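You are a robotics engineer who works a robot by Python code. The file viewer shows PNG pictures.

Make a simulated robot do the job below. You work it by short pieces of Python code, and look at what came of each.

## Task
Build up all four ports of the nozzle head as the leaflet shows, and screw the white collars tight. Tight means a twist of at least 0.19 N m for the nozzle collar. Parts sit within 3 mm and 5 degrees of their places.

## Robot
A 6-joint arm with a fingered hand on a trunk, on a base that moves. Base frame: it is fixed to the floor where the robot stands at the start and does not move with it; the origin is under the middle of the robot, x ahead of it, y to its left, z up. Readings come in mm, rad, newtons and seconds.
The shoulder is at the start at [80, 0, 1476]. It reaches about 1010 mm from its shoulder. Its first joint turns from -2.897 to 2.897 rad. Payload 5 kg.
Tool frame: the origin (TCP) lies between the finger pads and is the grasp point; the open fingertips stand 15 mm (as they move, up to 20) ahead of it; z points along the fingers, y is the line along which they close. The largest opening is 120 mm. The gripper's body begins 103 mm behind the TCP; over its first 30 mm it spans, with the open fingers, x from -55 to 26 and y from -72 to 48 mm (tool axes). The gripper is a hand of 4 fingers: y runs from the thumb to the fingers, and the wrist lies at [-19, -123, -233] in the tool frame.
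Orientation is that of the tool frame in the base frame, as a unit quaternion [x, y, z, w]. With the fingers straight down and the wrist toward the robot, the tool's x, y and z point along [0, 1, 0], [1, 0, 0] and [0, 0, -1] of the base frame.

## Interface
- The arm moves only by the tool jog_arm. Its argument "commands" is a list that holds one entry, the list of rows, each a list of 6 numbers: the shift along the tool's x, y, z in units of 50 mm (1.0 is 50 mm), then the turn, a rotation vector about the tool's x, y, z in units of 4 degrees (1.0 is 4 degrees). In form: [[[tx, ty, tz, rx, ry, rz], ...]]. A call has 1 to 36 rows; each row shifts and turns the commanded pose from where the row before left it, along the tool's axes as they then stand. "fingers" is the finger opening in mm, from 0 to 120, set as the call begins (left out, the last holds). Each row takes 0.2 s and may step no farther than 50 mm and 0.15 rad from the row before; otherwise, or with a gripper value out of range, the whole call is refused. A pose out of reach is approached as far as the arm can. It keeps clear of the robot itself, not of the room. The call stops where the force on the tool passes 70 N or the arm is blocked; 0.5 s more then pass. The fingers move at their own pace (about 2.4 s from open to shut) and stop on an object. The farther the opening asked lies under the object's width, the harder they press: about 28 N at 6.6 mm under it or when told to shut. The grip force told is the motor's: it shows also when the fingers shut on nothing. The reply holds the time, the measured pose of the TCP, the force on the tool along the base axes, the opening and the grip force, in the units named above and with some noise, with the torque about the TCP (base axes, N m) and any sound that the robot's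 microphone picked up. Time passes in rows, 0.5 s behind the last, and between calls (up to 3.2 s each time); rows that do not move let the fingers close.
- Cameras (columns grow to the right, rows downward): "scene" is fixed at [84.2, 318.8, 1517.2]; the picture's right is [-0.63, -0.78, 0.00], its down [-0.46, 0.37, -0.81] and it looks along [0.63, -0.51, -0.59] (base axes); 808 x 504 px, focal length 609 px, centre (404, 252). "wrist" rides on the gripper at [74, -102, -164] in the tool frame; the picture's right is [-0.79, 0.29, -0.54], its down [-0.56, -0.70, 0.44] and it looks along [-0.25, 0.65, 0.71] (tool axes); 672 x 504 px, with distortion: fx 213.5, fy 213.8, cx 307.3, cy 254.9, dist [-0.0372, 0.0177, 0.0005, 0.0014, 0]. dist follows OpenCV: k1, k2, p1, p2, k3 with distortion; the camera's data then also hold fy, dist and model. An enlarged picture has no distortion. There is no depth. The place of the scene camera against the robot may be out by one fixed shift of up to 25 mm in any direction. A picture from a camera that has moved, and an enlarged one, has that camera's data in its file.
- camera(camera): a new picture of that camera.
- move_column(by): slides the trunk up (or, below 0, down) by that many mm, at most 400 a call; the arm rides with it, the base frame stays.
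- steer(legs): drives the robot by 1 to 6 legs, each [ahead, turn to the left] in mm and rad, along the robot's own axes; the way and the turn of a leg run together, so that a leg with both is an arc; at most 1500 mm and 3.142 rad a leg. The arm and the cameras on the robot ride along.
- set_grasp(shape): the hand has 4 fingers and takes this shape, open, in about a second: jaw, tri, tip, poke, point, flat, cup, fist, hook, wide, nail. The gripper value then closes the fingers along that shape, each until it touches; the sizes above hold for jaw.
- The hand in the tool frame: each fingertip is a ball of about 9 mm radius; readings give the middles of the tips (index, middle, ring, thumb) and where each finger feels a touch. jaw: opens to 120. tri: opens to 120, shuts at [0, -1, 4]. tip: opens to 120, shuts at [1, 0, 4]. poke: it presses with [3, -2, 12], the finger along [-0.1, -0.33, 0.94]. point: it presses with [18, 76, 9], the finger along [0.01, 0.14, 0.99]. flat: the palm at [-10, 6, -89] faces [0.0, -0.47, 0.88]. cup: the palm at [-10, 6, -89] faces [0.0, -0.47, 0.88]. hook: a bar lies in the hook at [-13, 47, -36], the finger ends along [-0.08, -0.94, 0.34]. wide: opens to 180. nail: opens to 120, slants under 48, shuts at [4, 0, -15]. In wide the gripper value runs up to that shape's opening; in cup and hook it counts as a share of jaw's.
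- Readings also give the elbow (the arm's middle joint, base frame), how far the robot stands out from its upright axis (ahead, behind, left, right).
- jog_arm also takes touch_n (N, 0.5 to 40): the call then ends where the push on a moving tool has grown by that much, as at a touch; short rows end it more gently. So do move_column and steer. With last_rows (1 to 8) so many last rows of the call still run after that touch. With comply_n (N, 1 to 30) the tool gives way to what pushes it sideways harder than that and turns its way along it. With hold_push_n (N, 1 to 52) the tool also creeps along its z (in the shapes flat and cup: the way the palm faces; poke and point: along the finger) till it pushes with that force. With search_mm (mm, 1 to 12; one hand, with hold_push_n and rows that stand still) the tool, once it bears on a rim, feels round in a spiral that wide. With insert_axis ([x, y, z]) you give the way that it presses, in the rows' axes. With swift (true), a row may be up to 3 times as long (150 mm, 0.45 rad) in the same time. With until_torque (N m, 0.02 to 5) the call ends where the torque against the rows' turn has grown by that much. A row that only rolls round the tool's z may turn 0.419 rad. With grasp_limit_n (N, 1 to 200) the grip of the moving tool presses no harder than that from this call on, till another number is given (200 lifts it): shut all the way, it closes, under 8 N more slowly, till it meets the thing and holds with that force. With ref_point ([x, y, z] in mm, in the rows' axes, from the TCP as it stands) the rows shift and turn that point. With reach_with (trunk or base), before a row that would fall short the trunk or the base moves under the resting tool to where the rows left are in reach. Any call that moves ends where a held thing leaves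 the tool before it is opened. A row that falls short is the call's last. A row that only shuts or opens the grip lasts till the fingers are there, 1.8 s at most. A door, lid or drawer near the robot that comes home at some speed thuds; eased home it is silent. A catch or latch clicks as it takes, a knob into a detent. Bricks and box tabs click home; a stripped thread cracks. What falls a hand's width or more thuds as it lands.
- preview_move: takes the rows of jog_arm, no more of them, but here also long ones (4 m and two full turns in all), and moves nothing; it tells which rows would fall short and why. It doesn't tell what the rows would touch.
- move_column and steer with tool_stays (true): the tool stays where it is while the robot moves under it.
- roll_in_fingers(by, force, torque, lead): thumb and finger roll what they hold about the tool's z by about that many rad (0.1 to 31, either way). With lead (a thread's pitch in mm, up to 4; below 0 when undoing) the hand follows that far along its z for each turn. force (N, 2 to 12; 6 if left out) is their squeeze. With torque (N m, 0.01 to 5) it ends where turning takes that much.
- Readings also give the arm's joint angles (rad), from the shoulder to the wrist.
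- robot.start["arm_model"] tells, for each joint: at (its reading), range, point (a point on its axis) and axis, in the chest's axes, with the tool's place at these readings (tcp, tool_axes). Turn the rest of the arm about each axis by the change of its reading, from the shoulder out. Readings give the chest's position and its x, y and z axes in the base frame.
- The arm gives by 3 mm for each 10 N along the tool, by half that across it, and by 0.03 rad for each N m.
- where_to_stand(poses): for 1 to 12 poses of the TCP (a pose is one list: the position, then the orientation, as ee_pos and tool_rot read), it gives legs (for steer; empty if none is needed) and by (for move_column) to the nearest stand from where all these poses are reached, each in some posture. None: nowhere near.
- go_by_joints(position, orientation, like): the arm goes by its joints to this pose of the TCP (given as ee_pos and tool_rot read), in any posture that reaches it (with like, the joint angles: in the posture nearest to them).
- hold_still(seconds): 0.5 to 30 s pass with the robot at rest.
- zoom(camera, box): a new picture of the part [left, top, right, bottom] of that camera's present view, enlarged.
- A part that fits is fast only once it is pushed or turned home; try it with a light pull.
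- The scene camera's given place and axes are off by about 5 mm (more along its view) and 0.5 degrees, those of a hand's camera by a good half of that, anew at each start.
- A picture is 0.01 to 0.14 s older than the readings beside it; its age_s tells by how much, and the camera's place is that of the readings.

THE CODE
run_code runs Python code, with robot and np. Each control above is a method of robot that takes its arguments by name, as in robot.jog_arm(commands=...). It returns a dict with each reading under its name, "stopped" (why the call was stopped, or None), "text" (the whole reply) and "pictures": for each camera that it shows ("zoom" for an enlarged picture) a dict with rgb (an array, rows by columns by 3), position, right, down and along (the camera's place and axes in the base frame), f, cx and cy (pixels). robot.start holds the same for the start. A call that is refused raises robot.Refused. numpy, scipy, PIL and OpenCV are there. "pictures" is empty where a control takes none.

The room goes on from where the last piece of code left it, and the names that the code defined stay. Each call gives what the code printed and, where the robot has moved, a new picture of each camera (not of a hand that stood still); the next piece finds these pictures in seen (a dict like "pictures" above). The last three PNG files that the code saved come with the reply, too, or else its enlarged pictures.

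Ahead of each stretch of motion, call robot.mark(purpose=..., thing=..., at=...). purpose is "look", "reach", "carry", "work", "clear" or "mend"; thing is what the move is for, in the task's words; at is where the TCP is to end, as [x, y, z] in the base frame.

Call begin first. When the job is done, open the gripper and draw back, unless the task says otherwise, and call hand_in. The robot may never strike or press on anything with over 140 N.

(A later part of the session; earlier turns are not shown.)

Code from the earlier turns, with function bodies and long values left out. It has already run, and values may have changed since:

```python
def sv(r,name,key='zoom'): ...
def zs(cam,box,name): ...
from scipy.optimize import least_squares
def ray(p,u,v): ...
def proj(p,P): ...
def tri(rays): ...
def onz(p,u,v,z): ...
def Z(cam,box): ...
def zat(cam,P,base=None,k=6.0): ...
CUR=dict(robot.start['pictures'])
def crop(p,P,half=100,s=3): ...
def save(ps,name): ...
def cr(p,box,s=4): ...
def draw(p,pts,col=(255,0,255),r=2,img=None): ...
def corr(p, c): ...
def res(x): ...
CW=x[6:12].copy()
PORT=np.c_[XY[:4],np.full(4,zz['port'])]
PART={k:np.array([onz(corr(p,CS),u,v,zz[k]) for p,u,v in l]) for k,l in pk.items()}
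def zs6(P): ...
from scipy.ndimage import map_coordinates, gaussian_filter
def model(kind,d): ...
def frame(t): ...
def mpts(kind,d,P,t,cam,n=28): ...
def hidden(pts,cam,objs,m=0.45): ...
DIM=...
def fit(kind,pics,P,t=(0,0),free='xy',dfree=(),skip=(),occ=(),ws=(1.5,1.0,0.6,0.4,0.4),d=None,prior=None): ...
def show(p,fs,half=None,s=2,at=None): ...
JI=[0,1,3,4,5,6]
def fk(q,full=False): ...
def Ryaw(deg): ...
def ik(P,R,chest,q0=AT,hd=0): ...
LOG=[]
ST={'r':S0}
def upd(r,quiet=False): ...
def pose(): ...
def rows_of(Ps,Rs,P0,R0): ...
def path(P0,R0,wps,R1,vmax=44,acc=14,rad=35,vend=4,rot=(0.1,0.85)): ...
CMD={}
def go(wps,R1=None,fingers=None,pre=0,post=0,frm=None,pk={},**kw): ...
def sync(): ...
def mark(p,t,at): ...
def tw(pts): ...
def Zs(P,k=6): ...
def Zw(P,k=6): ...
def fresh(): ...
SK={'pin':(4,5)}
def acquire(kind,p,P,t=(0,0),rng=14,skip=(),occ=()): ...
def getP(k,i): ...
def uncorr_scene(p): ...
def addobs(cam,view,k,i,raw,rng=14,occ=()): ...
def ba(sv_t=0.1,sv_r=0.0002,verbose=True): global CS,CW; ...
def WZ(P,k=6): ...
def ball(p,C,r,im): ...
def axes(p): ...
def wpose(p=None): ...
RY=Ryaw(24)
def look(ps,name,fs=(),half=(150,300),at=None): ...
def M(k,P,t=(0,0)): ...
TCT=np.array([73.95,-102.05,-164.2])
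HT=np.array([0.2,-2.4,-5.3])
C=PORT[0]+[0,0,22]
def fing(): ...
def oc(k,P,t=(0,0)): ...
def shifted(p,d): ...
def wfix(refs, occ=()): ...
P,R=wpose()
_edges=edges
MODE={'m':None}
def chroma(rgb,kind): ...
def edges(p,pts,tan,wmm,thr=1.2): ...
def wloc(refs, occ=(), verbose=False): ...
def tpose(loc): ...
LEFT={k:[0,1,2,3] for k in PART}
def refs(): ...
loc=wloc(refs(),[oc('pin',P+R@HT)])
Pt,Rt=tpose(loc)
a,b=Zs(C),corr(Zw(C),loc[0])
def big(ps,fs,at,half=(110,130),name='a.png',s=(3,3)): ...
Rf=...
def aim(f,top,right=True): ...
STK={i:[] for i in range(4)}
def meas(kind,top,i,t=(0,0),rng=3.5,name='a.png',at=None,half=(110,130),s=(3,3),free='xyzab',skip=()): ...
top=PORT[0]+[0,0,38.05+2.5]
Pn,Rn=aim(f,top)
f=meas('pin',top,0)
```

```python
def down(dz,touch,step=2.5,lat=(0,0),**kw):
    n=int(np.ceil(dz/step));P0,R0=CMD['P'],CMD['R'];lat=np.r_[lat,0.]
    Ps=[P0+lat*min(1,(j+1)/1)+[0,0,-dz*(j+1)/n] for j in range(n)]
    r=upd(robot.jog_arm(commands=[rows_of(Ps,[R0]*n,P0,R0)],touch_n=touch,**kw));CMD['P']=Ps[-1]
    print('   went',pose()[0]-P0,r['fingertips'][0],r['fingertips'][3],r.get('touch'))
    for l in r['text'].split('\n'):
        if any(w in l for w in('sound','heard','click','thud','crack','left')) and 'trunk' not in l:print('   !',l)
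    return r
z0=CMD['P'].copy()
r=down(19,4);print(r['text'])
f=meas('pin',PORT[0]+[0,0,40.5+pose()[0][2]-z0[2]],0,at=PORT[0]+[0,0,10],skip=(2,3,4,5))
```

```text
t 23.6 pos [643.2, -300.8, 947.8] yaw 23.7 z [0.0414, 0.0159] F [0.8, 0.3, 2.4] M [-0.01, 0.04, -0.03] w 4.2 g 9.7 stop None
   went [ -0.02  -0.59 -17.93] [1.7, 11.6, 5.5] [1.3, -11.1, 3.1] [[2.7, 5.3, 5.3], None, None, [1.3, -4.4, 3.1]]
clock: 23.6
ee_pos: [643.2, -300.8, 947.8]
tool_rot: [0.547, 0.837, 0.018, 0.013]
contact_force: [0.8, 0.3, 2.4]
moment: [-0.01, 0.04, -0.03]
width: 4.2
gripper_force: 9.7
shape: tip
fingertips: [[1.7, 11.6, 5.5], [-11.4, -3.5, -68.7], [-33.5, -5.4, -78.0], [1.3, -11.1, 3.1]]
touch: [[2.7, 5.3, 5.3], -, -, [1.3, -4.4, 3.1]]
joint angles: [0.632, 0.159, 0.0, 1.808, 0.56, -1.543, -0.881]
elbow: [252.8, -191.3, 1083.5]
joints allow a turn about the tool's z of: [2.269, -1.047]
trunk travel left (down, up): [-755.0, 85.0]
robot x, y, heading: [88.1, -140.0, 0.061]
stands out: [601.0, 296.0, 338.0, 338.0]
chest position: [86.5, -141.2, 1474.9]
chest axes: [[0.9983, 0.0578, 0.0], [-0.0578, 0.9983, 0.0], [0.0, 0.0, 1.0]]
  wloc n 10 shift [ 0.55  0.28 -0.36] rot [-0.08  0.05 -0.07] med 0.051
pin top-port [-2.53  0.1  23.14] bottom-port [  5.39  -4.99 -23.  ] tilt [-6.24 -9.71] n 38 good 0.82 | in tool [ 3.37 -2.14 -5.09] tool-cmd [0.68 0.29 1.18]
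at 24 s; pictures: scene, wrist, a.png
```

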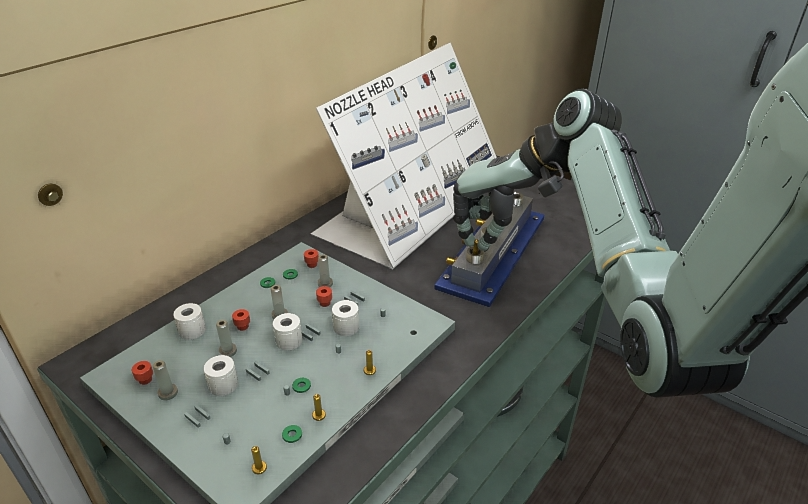

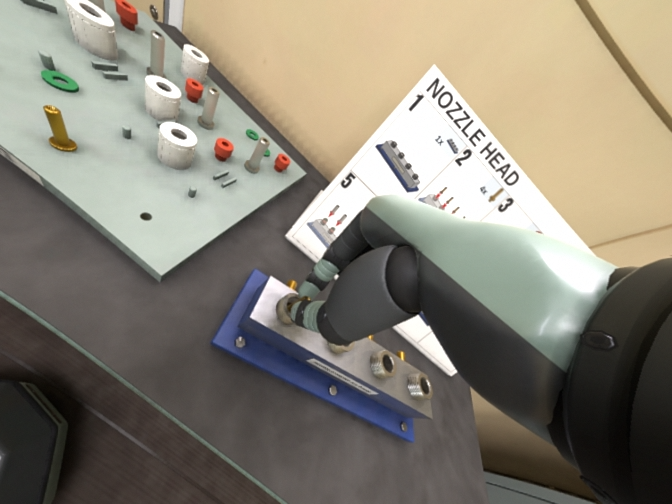

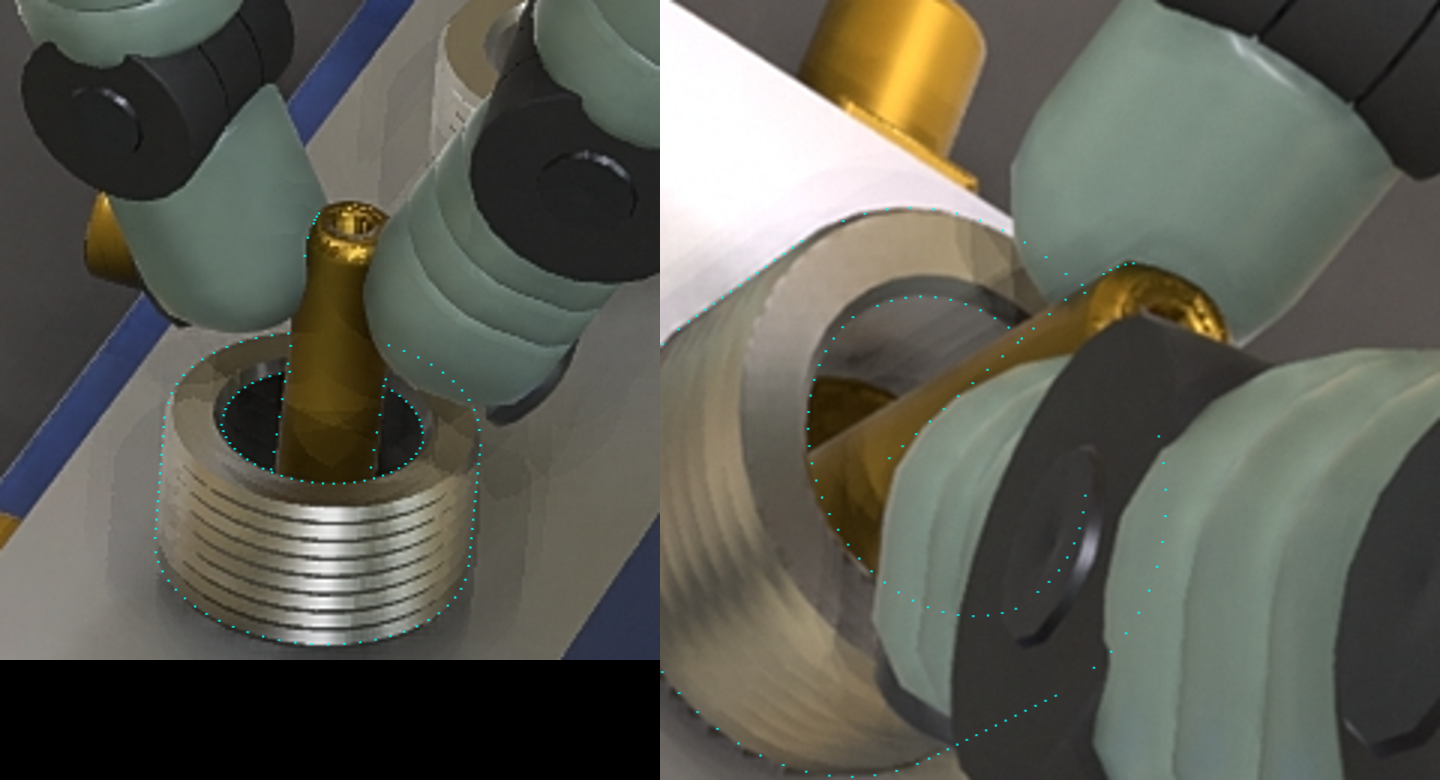

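```python
def leave(w,thing,nxt,G,R1=None,up=45,over=45,pre=2,via=None,**kw):
    P0=CMD['P'].copy();R1=RY if R1 is None else R1;h=max(P0[2]+up,G[2]+over)
    wps=[np.r_[P0[:2],P0[2]+up]]+([] if via is None else via)+[np.r_[G[:2],G[2]+over],G]
    Ps,Rs=path(P0,CMD['R'],wps,R1,acc=11,vmax=44,rad=[min(up*0.55,35)]+[80]*(len(wps)-3)+[min(over*0.6,40)],vend=3)
    rows=[[0.]*6]*pre+rows_of(Ps,Rs,P0,CMD['R'])+[[0.]*6]
    mark('reach',nxt,G)
    r=upd(robot.jog_arm(commands=[rows],fingers=w,**kw));CMD['P'],CMD['R']=Ps[-1],Rs[-1];print('   rows',len(rows),'meas-cmd',pose()[0]-CMD['P'])
    return r
def release(w,thing,dz=0,pre=2):
    P0=CMD['P'].copy();mark('clear',thing,P0+[0,0,dz])
    if dz: return go([P0+[0,0,dz]],fingers=w,pre=pre,pk=dict(acc=12,vend=12))
    return upd(robot.jog_arm(commands=[[[0.]*6]],fingers=w))
def check_pick(kind,i,name='a.png',half=(130,200)):
    fresh();Pk=PART[kind][i]
    rf=[(k,PART[k][j]) for k in('white','red','noz','pin','green') for j in LEFT[k] if np.linalg.norm(PART[k][j]-Pk)<260]+[('port',PORT[j]) for j in range(4) if not STK[j] and np.linalg.norm(PORT[j]-Pk)<330]
    loc=wloc(rf);Pt,Rt=tpose(loc);v=Rt.T@(Pk-Pt);print(kind,i,'top in tool',v,'tool-cmd',Pt-CMD['P'],'tips',ST['r']['fingertips'][0],ST['r']['fingertips'][3])
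    C=Pk+[0,0,-8];big([Zs(C),corr(Zw(C),loc[0])],[dict(M(kind,Pk),skip=SK.get(kind,()))],C,half=half,name=name,s=(2,2) if half[1]<240 else (2,1))
    return v,Pt,Rt
GT={'pin':np.array([1.4,-0.7,-5.0])}
OFF=np.array([0.5,0.7,0.3])
STK[0].append(('pin',PORT[0]+[0,0,23]))
release(24,'brass pin')
G=PART['pin'][1]-RY@GT['pin']-OFF
leave(24,'brass pin','brass pin',G,up=35,over=55,pre=0)
v,Pt,Rt=check_pick('pin',1)
p=Zs(PORT[0]+[0,0,10]);f=fit('pin',[p],STK[0][0][1],free='zab',occ=[oc('port',PORT[0])],skip=(2,3,4,5));print(f['P']-PORT[0],np.degrees(f['t']),f['good']);big([p],[f],PORT[0]+[0,0,10],name='b.png')
```

```text
t 25.3 pos [642.3, -299.9, 946.8] yaw 23.7 z [0.0414, 0.0159] F [-1.0, 0.8, 0.2] M [-0.01, 0.01, 0.02] w 23.6 g 0.1 stop None
t 28.3 pos [575.1, -29.9, 914.4] yaw 24.1 z [0.0011, 0.0017] F [0.0, 0.2, 0.1] M [-0.01, -0.01, 0.02] w 23.9 g 0.0 stop None
   rows 14 meas-cmd [ 0.62  3.34 -0.83]
  wloc n 9 shift [0.01 0.21 0.32] rot [-0.09  0.04 -0.08] med 0.054
pin 1 top in tool [-0.89 -2.17 -6.01] tool-cmd [ 0.91  3.41 -0.7 ] tips [0.7, 21.1, 4.5] [0.0, -21.8, 2.5]
[ 0.    0.   17.81] [-3.7   1.09] 0.36363636363636365
at 28 s; pictures: scene, wrist, a.png, b.png
```

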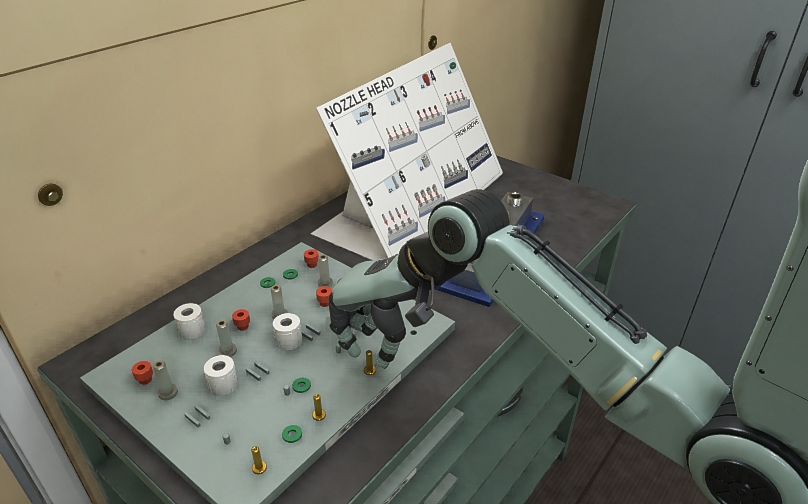

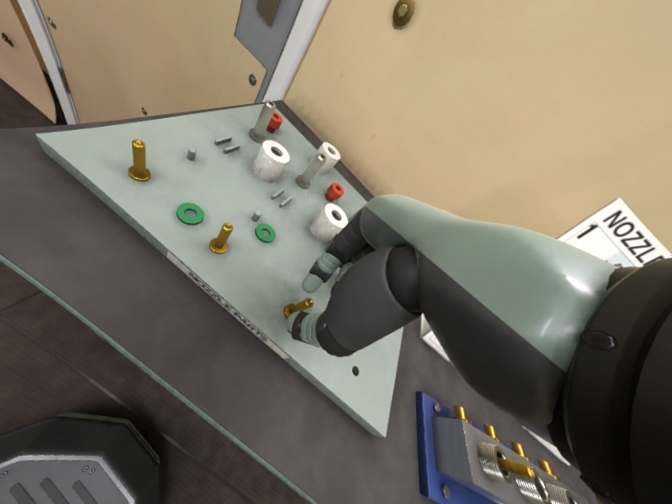

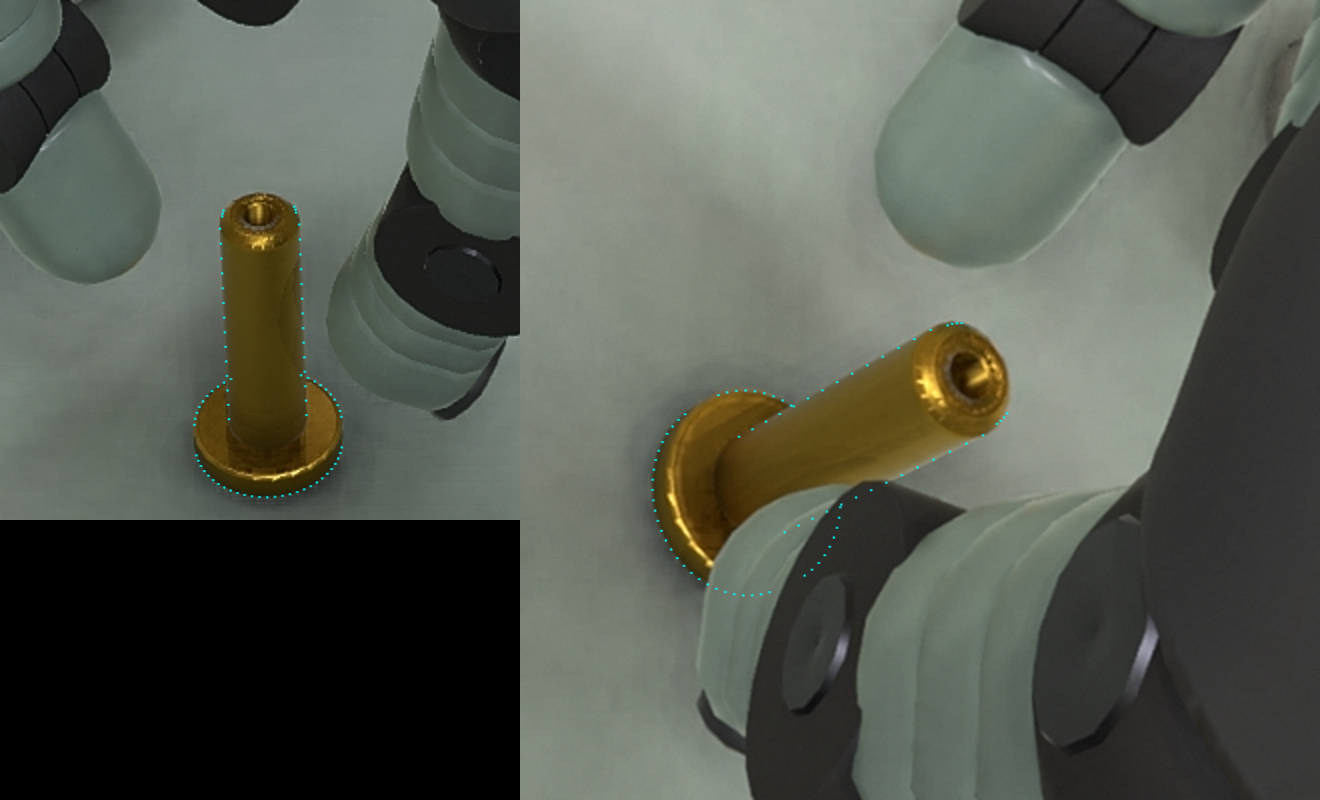

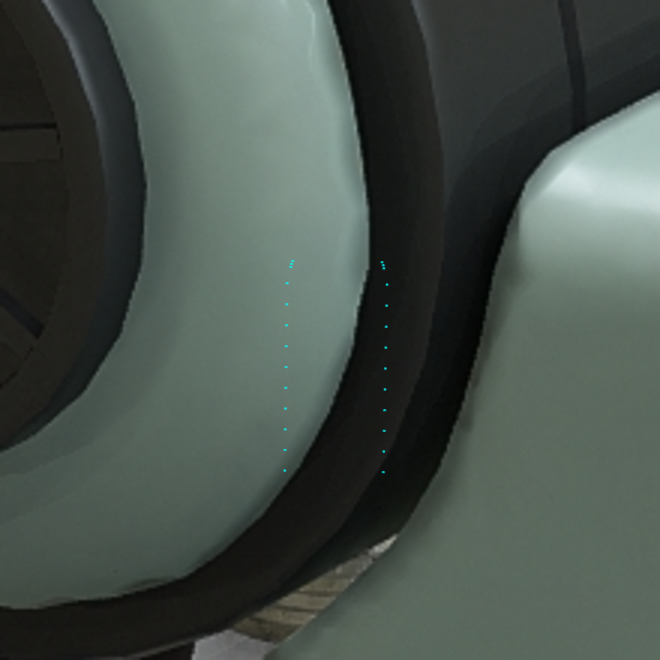

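```python
r=upd(robot.jog_arm(commands=[[[0.]*6]*2],fingers=18));print(r['joint angles'],LOG[-2]['joint angles'])
v,Pt,Rt=check_pick('pin',1)
ch=np.array(r['chest position']);hd=np.arctan2(r['chest axes'][0][1],r['chest axes'][0][0]);print(ik(CMD['P'],CMD['R'],ch,np.array(r['joint angles'])[JI],hd)[0].round(4).tolist())
```

```text
t 29.3 pos [575.1, -29.9, 914.6] yaw 24.1 z [0.0011, 0.0017] F [-0.7, -0.5, -0.3] M [-0.04, -0.03, 0.0] w 19.6 g 0.1 stop None
[-0.07, -0.161, 0.0, 2.08, 0.182, -1.3, -0.286] [-0.07, -0.159, 0.0, 2.08, 0.182, -1.3, -0.286]
  wloc n 10 shift [0.04 0.2  0.53] rot [-0.1   0.04 -0.09] med 0.059
pin 1 top in tool [-0.87 -2.17 -5.64] tool-cmd [ 0.92  3.39 -0.33] tips [2.3, 17.5, 5.4] [-0.2, -19.3, 3.1]
[-0.0584, -0.1595, 2.0837, 0.1873, -1.3052, -0.294]
at 29 s; pictures: scene, wrist, a.png
```

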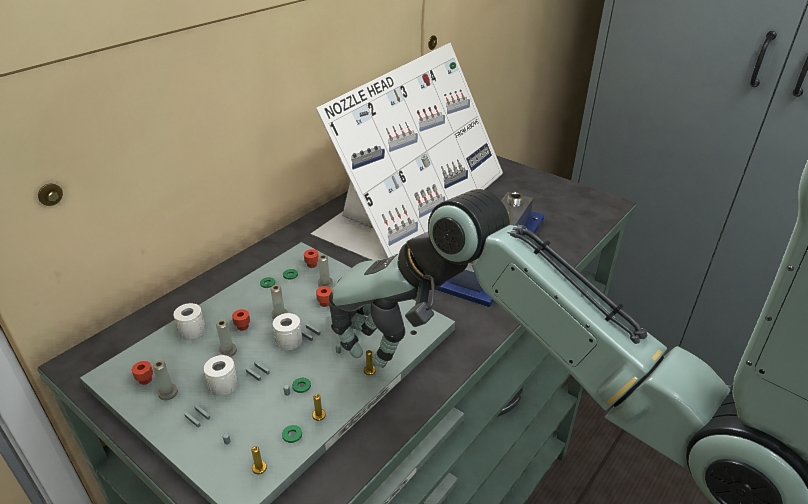

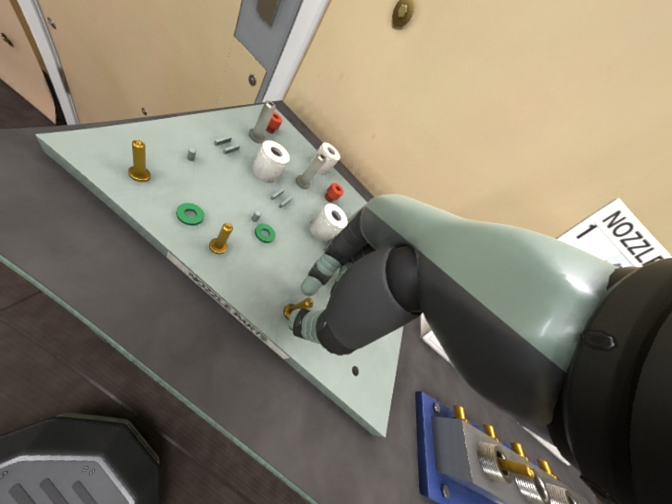

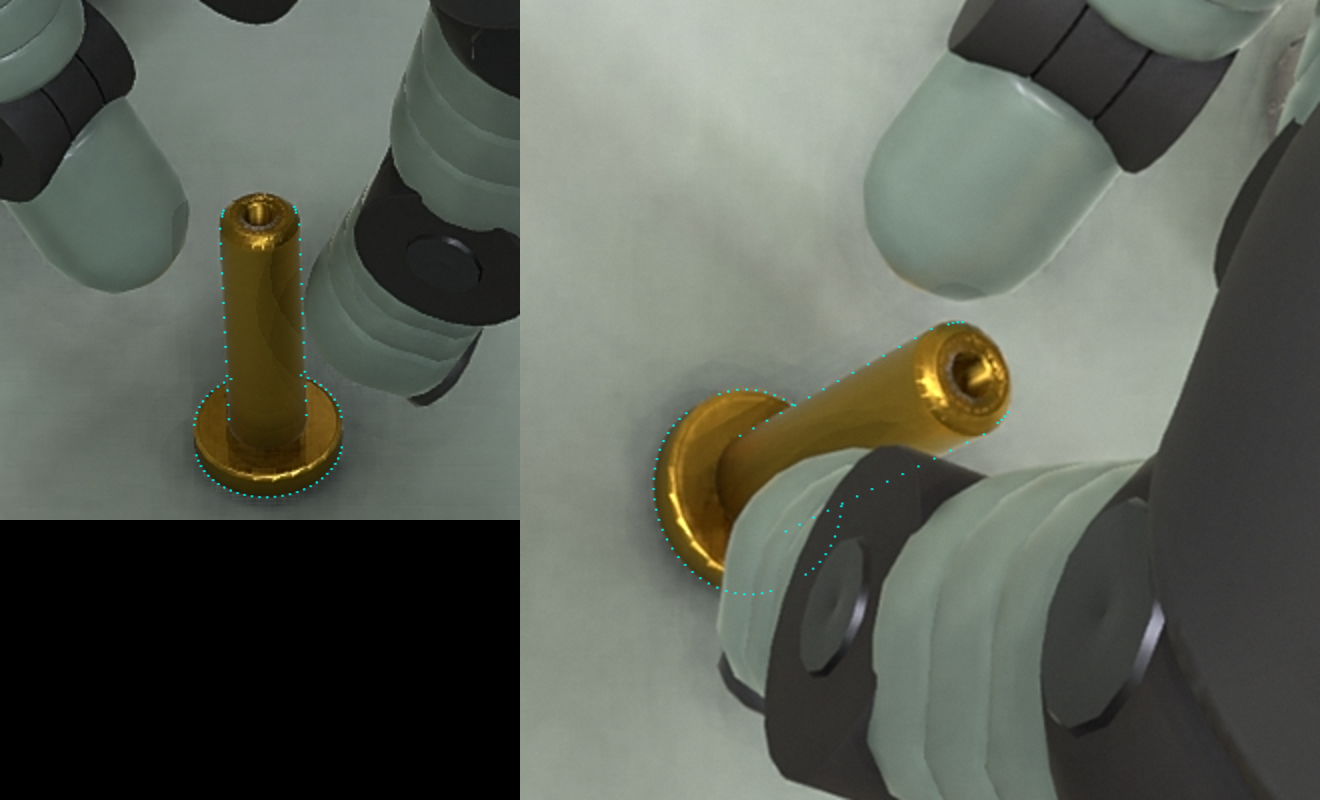

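```python
def nudge(d,**kw):
    P0,R0=CMD['P'],CMD['R'];r=upd(robot.jog_arm(commands=[rows_of([P0+d],[R0],P0,R0)],**kw));CMD['P']=P0+d;return r
def close(n=10):
    r=upd(robot.jog_arm(commands=[[[0.]*6]],fingers=0,grasp_limit_n=n));print('   ',r['fingertips'][0],r['fingertips'][3],r.get('touch'),r.get('mean force'));return r
nudge(Rt@(v-GT['pin']))
v,Pt,Rt=check_pick('pin',1)
if np.linalg.norm((v-GT['pin'])[:2])<1.3:
    close(8);v,Pt,Rt=check_pick('pin',1,name='b.png')
```

```text
t 29.9 pos [574.6, -34.8, 915.9] yaw 24.1 z [0.0011, 0.0017] F [0.3, -0.8, 0.0] M [-0.02, -0.02, 0.01] w 17.9 g 0.0 stop None
  wloc n 10 shift [-0.54  0.62  0.48] rot [ 0.    0.01 -0.02] med 0.064
pin 1 top in tool [ 3.3  -0.45 -4.48] tool-cmd [1.47 1.55 0.19] tips [2.3, 17.5, 5.4] [-0.2, -19.0, 3.8]
at 30 s; pictures: scene, wrist, a.png
```

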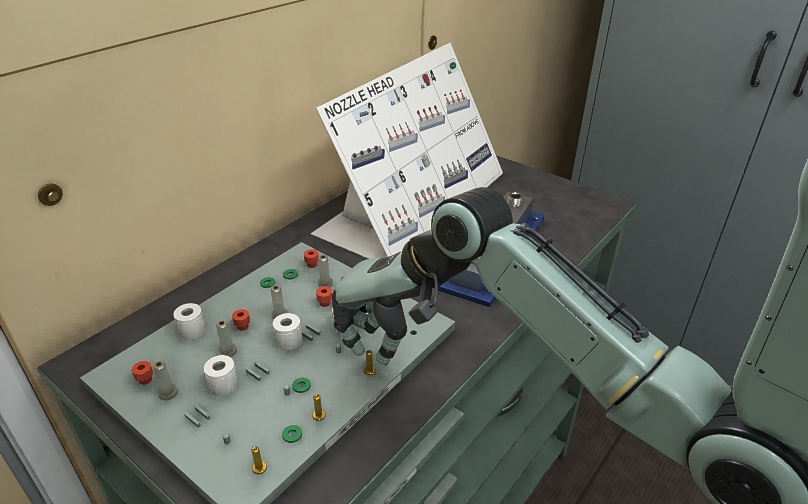

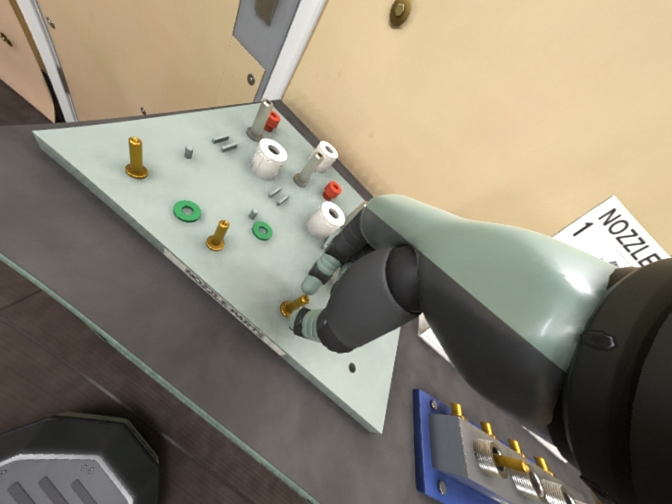

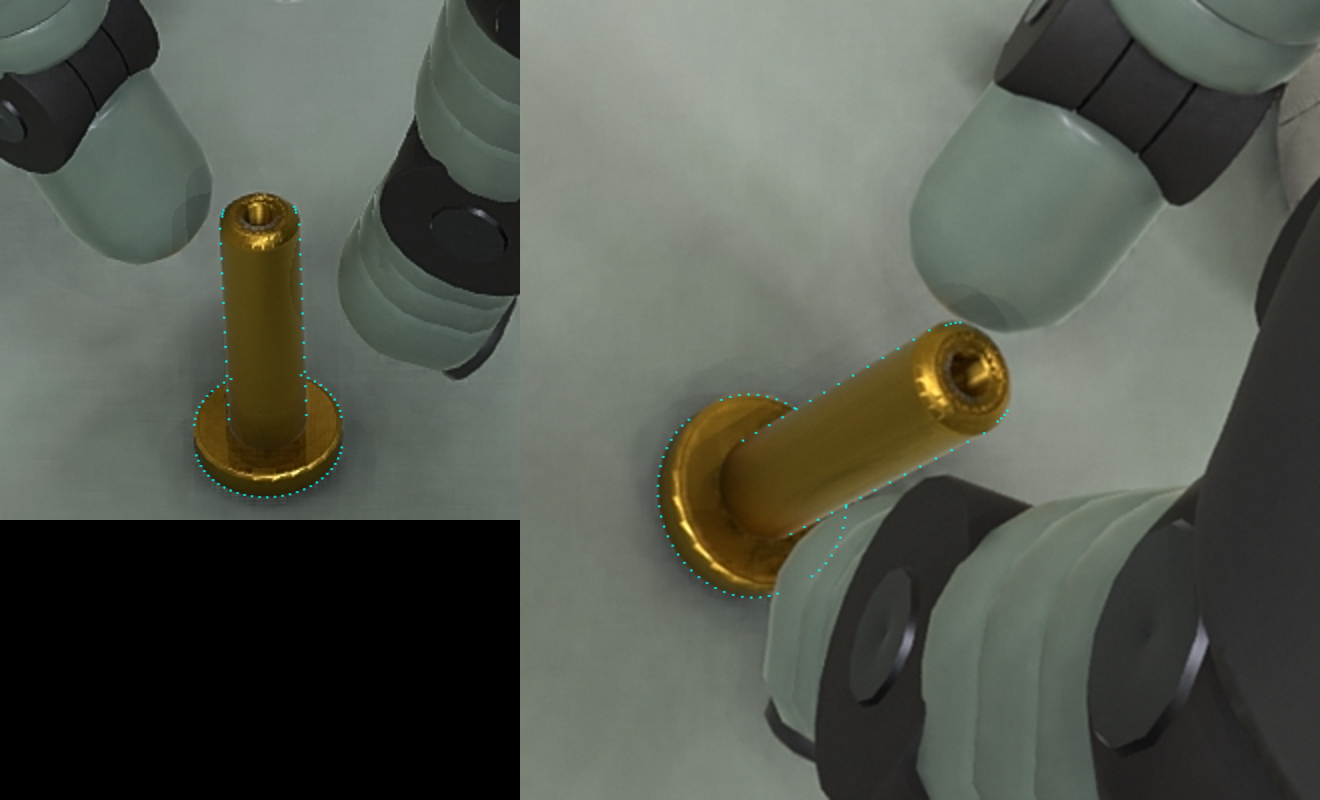

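```python
nudge(Rt@np.array([0.9,0,0.5]))
v,Pt,Rt=check_pick('pin',1)
if np.linalg.norm((v-GT['pin'])[:2])<1.5:
    close(8);v,Pt,Rt=check_pick('pin',1,name='b.png')
```

```text
t 30.4 pos [573.8, -33.3, 914.1] yaw 24.1 z [0.0011, 0.0017] F [0.1, -0.8, 0.1] M [-0.02, 0.01, -0.03] w 17.9 g 0.0 stop None
  wloc n 9 shift [ 0.38 -0.81  0.84] rot [ 0.01  0.04 -0.01] med 0.047
pin 1 top in tool [ 2.36 -0.09 -5.92] tool-cmd [ 1.13  1.44 -0.75] tips [2.3, 17.5, 5.4] [-0.2, -19.0, 3.8]
t 31.5 pos [573.9, -33.3, 914.2] yaw 24.1 z [0.0011, 0.0017] F [1.0, -1.4, -0.7] M [0.03, 0.02, -0.01] w 5.7 g 8.1 stop None
    [1.5, 12.5, 4.8] [-0.1, -10.4, 3.3] [[1.5, 6.7, 4.9], None, None, [0.7, -2.5, 4.4]] [-0.13, -0.19, 0.22]
  wloc n 9 shift [ 0.28 -0.84  0.82] rot [0.03 0.05 0.01] med 0.052
pin 1 top in tool [ 2.35 -0.18 -5.89] tool-cmd [ 1.21  1.49 -0.73] tips [1.5, 12.5, 4.8] [-0.1, -10.4, 3.3]
at 32 s; pictures: scene, wrist, a.png, b.png
```

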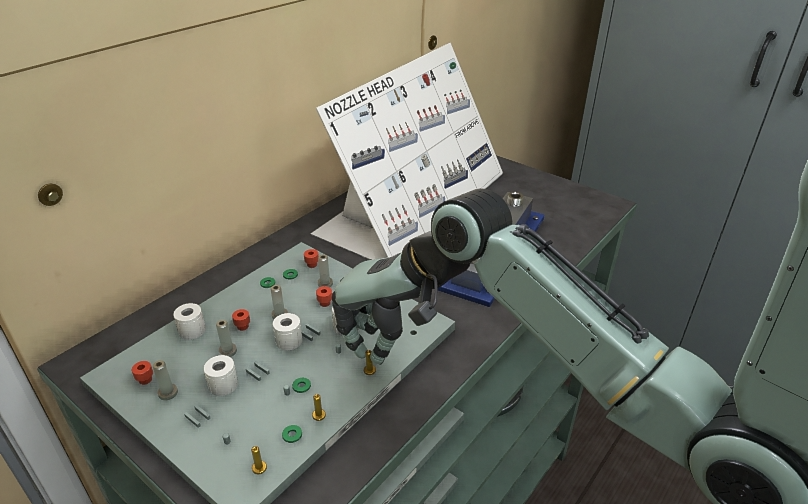

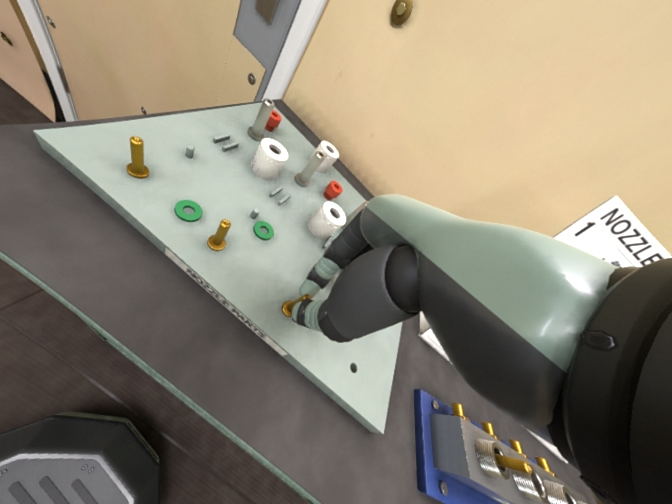

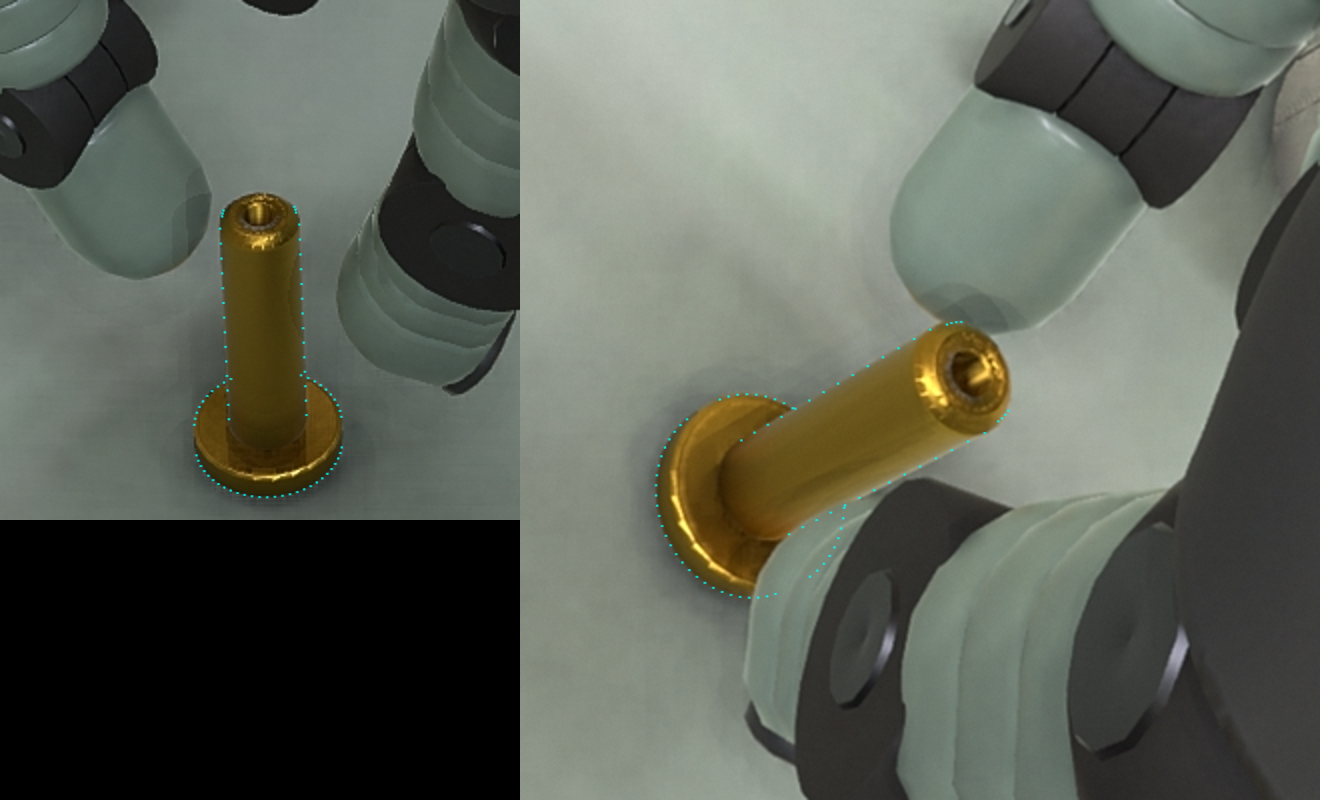

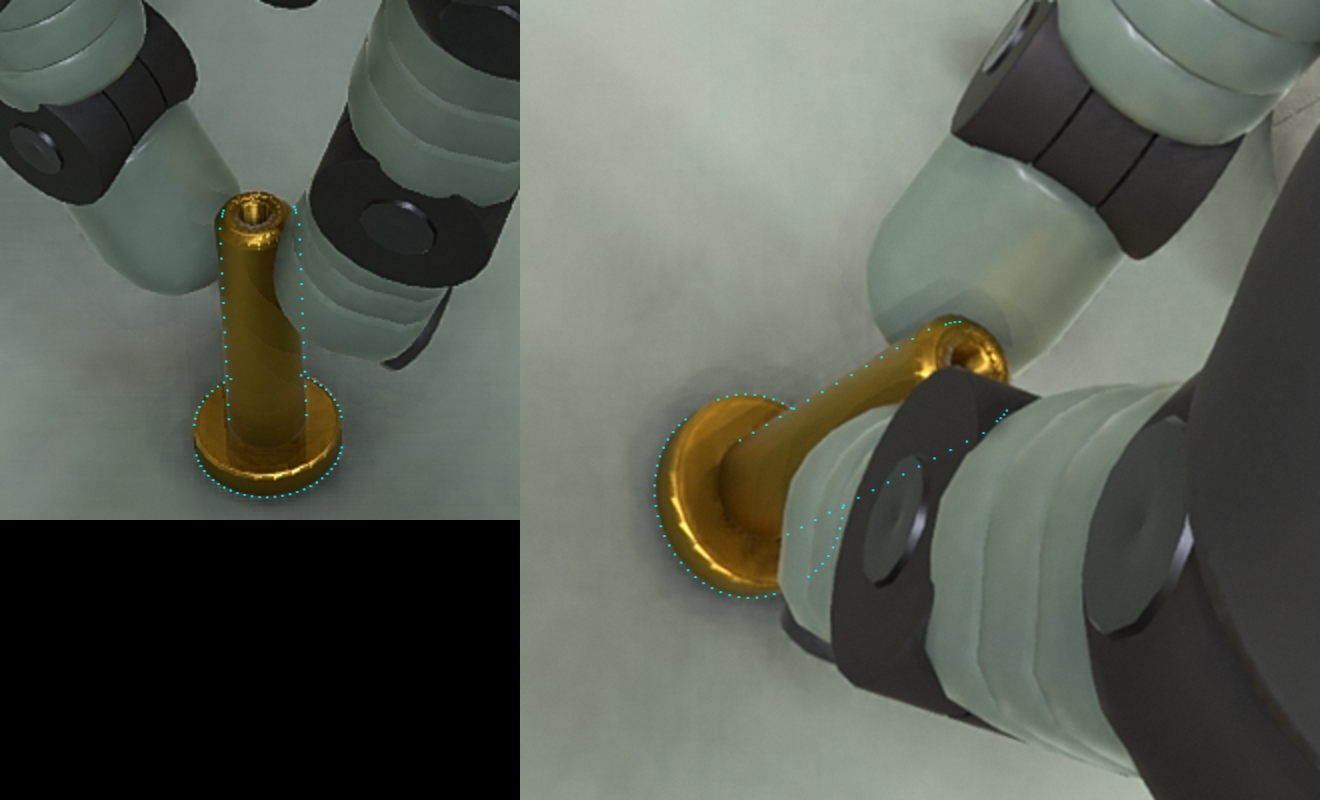

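```python
GT['pin']=np.array([2.1,-0.9,-5.3]);OFF=np.array([1.1,1.6,-0.2]);OFFP=np.array([1.0,0.9,0.1])
NM={'pin':'brass pin','red':'red sleeve','green':'green washer','noz':'grey nozzle','white':'white collar'}
def carry(kind,i,ht,top,zc,R1=None,via=None,rad=(40,35),lift=None,**kw):
    # ht: the part's top in the tool frame; top: where that is to hover; zc: height of the TCP on the way
    R1=RY if R1 is None else R1;P0=CMD['P'].copy();H=np.array(top)-R1@ht-OFFP
    mark('carry',NM[kind],H)
    wps=[np.r_[P0[:2],zc if lift is None else lift]]+([] if via is None else via)+[np.r_[H[:2],max(zc,H[2]+8)],H]
    return go(wps,R1,post=1,pk=dict(acc=9,vmax=42,rad=[rad[0]]+[70]*(len(wps)-3)+[rad[1]],vend=3),**kw)
LEFT['pin'].remove(1)
top=PORT[1]+[0,0,47+3]
r=carry('pin',1,np.array([2.3,-0.5,-5.6]),top,zc=1008)
print(r['fingertips'],r.get('touch'))
f=meas('pin',top,1)
```

```text
t 35.7 pos [670.6, -360.8, 973.9] yaw 24.1 z [0.0011, 0.0017] F [0.3, -0.7, -0.5] M [-0.01, 0.02, 0.0] w 4.3 g 7.4 stop None
   rows 17 meas-cmd [-0.18  1.92 -0.14] [ 0.1  -0.06  0.08]
[[1.7, 11.9, 4.6], [-11.6, -3.4, -68.1], [-33.2, -5.0, -78.1], [-0.1, -10.4, 3.3]] [[2.4, 5.7, 5.0], None, None, [0.2, -2.9, 3.6]]
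  wloc n 10 shift [-0.51  0.87 -0.71] rot [ 0.07  0.04 -0.03] med 0.057
pin top-port [ 1.22  1.75 50.  ] bottom-port [-1.57  1.46  2.99] tilt [-0.35  3.4 ] n 182 good 0.72 | in tool [ 1.98  1.06 -5.56] tool-cmd [0.68 2.31 0.14]
at 36 s; pictures: scene, wrist, a.png
```

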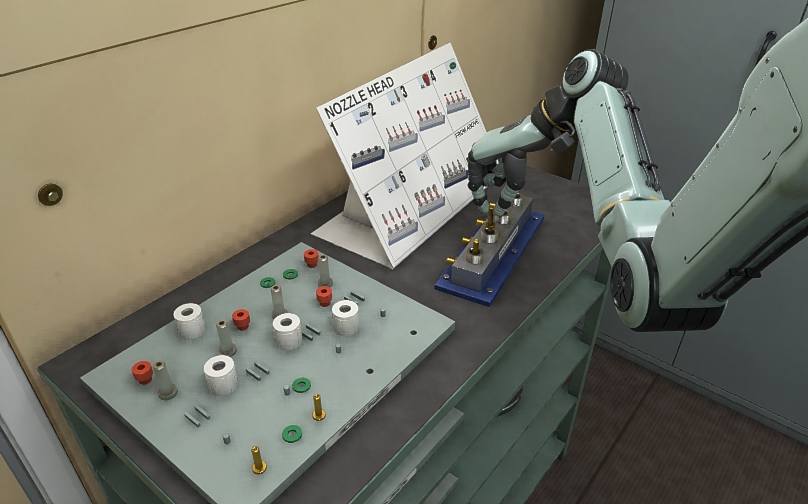

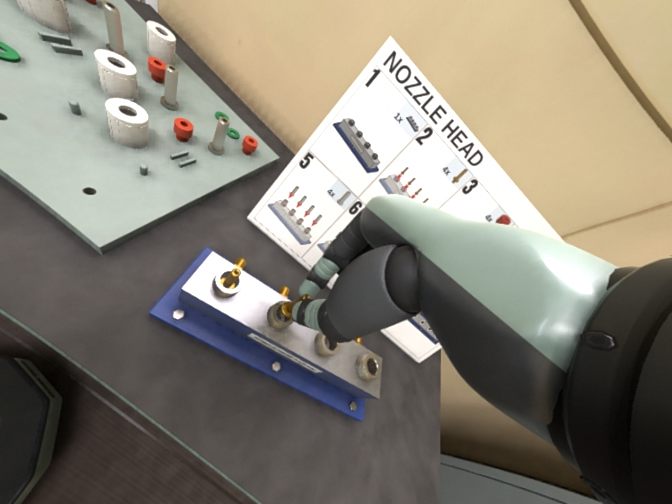

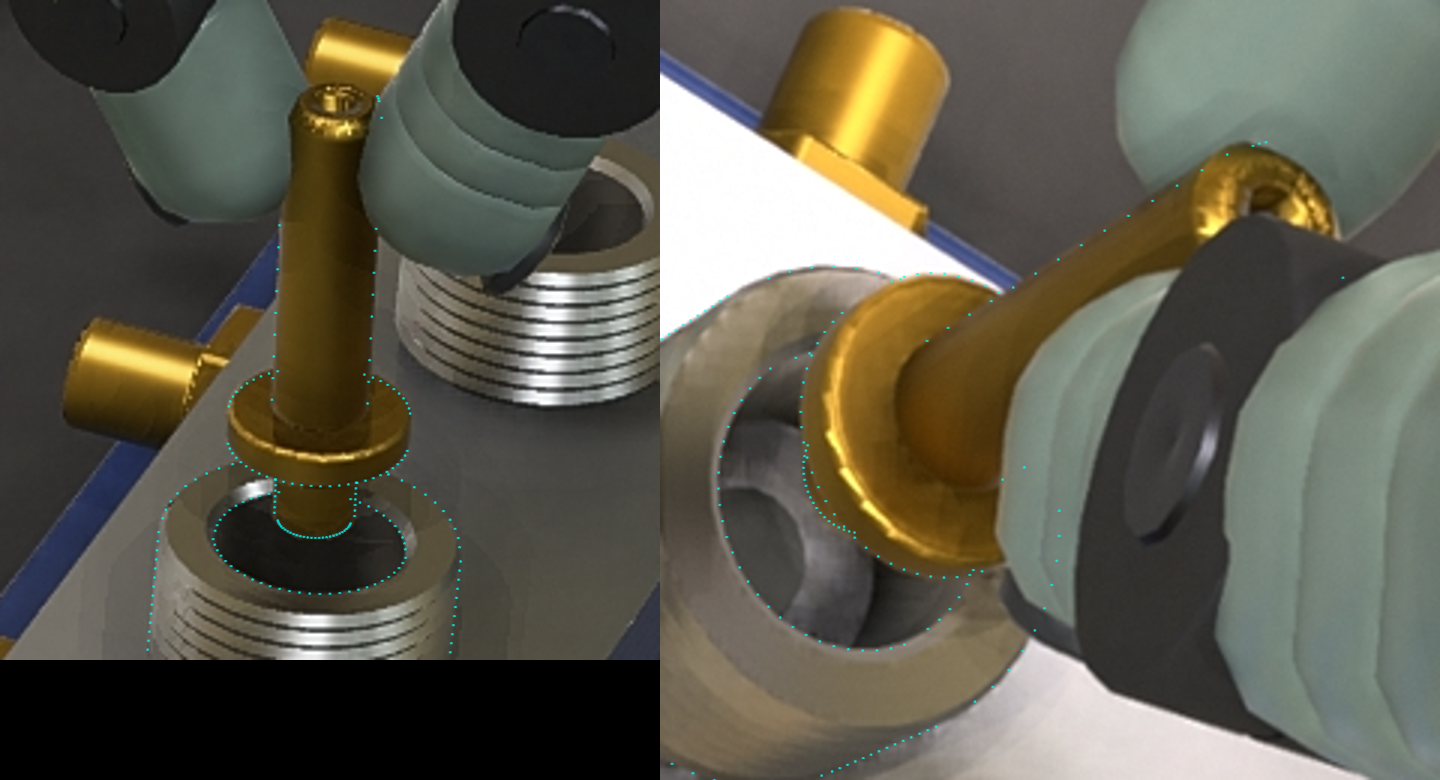

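```python
def settle(f,top,pull=0.5,right=True,vmax=6):
    # part of the arm's present error goes away with the next small move
    e=(f['Pt']-CMD['P']-OFFP)*[1,1,0.5]
    Pn,Rn=aim(f,top,right);return go([Pn+pull*e],Rn,pk=dict(acc=4,vmax=vmax,vend=2,rot=(0,0.7)))
top=PORT[1]+[0,0,38.05+2.5]
settle(f,top)
f=meas('pin',top,1)
```

```text
t 36.9 pos [669.2, -362.6, 964.2] yaw 24.2 z [0.0582, 0.0052] F [0.1, -0.5, 0.4] M [-0.01, -0.02, -0.03] w 4.3 g 7.8 stop None
   rows 4 meas-cmd [-0.54  1.13 -0.33] [-0.06  0.06  0.18]
  wloc n 10 shift [-1.27  1.26  0.67] rot [-0.01 -0.02 -0.01] med 0.059
pin top-port [-0.82  1.33 40.33] bottom-port [ 0.03  0.6  -6.75] tilt [-0.9  -1.04] n 162 good 0.72 | in tool [ 2.84  0.4  -5.83] tool-cmd [ 0.96  2.43 -0.26]
at 37 s; pictures: scene, wrist, a.png
```

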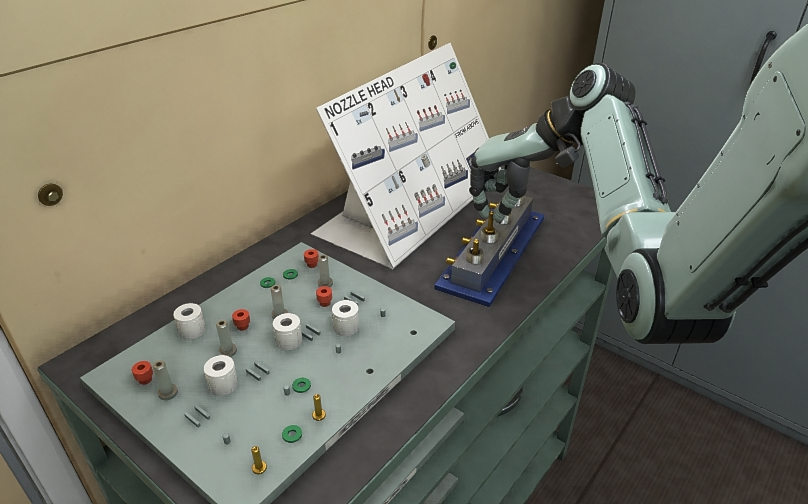

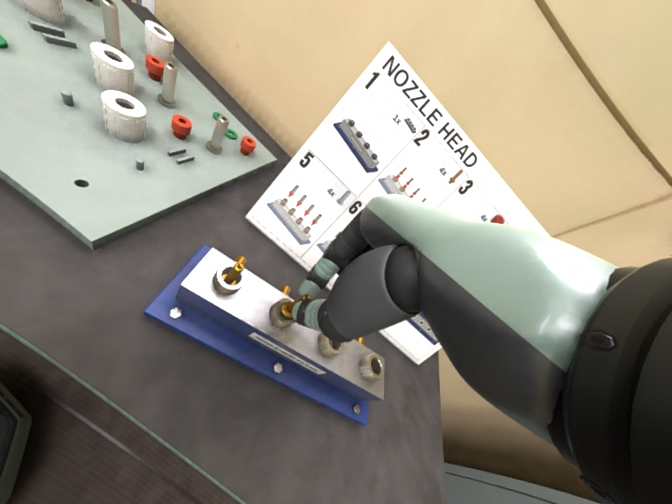

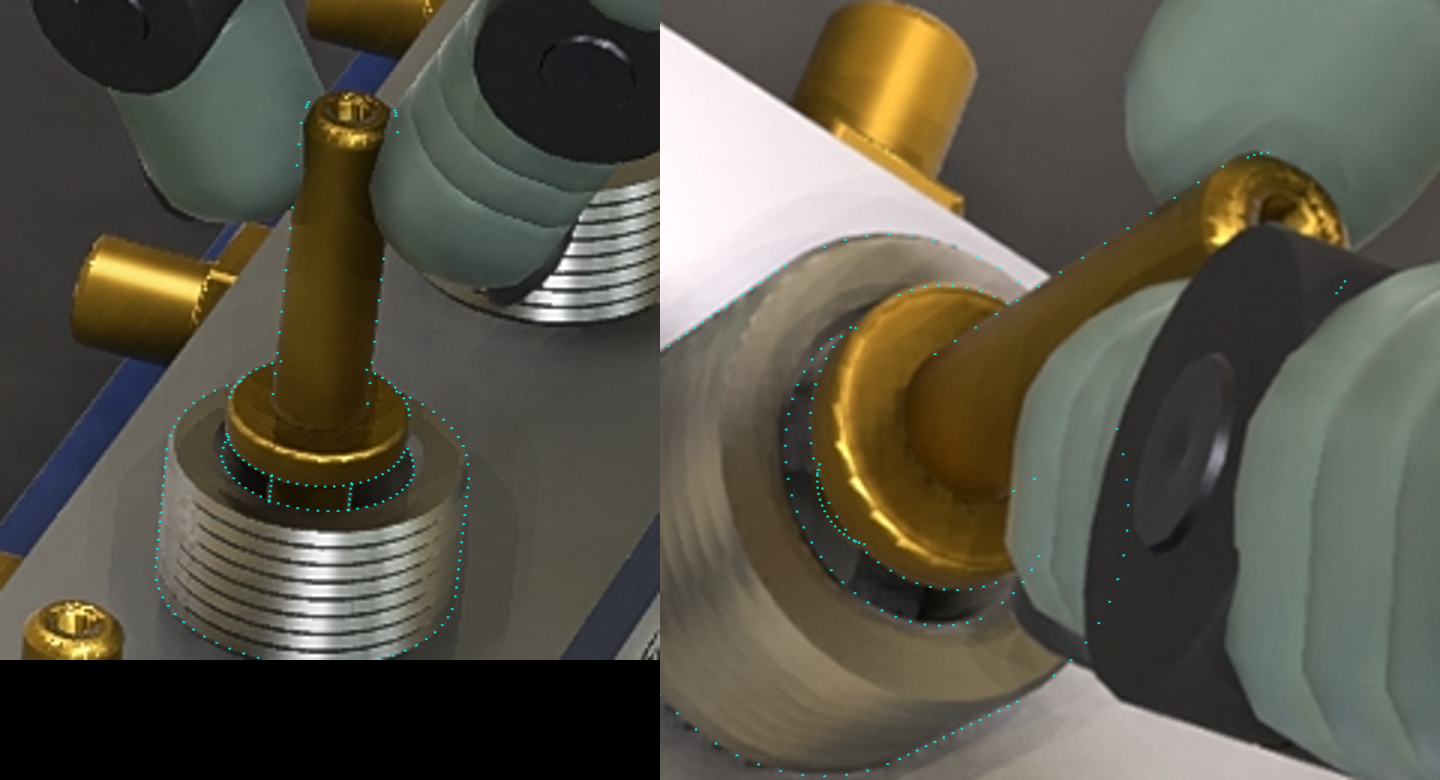

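```python
def pinlat(f,i): return -(f['P']+frame(f['t'])@[0,0,-37]-PORT[i])[:2]
r=down(18.5,4,lat=pinlat(f,1))
fresh();C=PORT[1]+[0,0,12];big([Zs(C),Zw(C)],[M('pin',PORT[1]+[0,0,23]),M('port',PORT[1])],C)
p=Zs(PORT[0]+[0,0,10]);f0=fit('pin',[p],STK[0][0][1],free='xyz',occ=[oc('port',PORT[0])],skip=(2,3,4,5),prior=np.r_[1,1,.02,np.ones(8)]);print(f0['P']-PORT[0],f0['good']);big([p],[f0],PORT[0]+[0,0,10],name='b.png')
```

```text
t 38.8 pos [672.7, -363.7, 946.6] yaw 24.2 z [0.0565, 0.0063] F [-1.1, -0.4, 0.6] M [0.0, -0.01, -0.02] w 4.3 g 8.0 stop None
   went [  2.96   0.03 -17.93] [1.7, 11.9, 4.6] [1.2, -10.6, 3.9] [[3.1, 5.6, 5.0], None, None, [1.8, -2.8, 4.1]]
[-0.62 -0.02 22.43] 0.8928571428571429
at 39 s; pictures: scene, wrist, a.png, b.png
```

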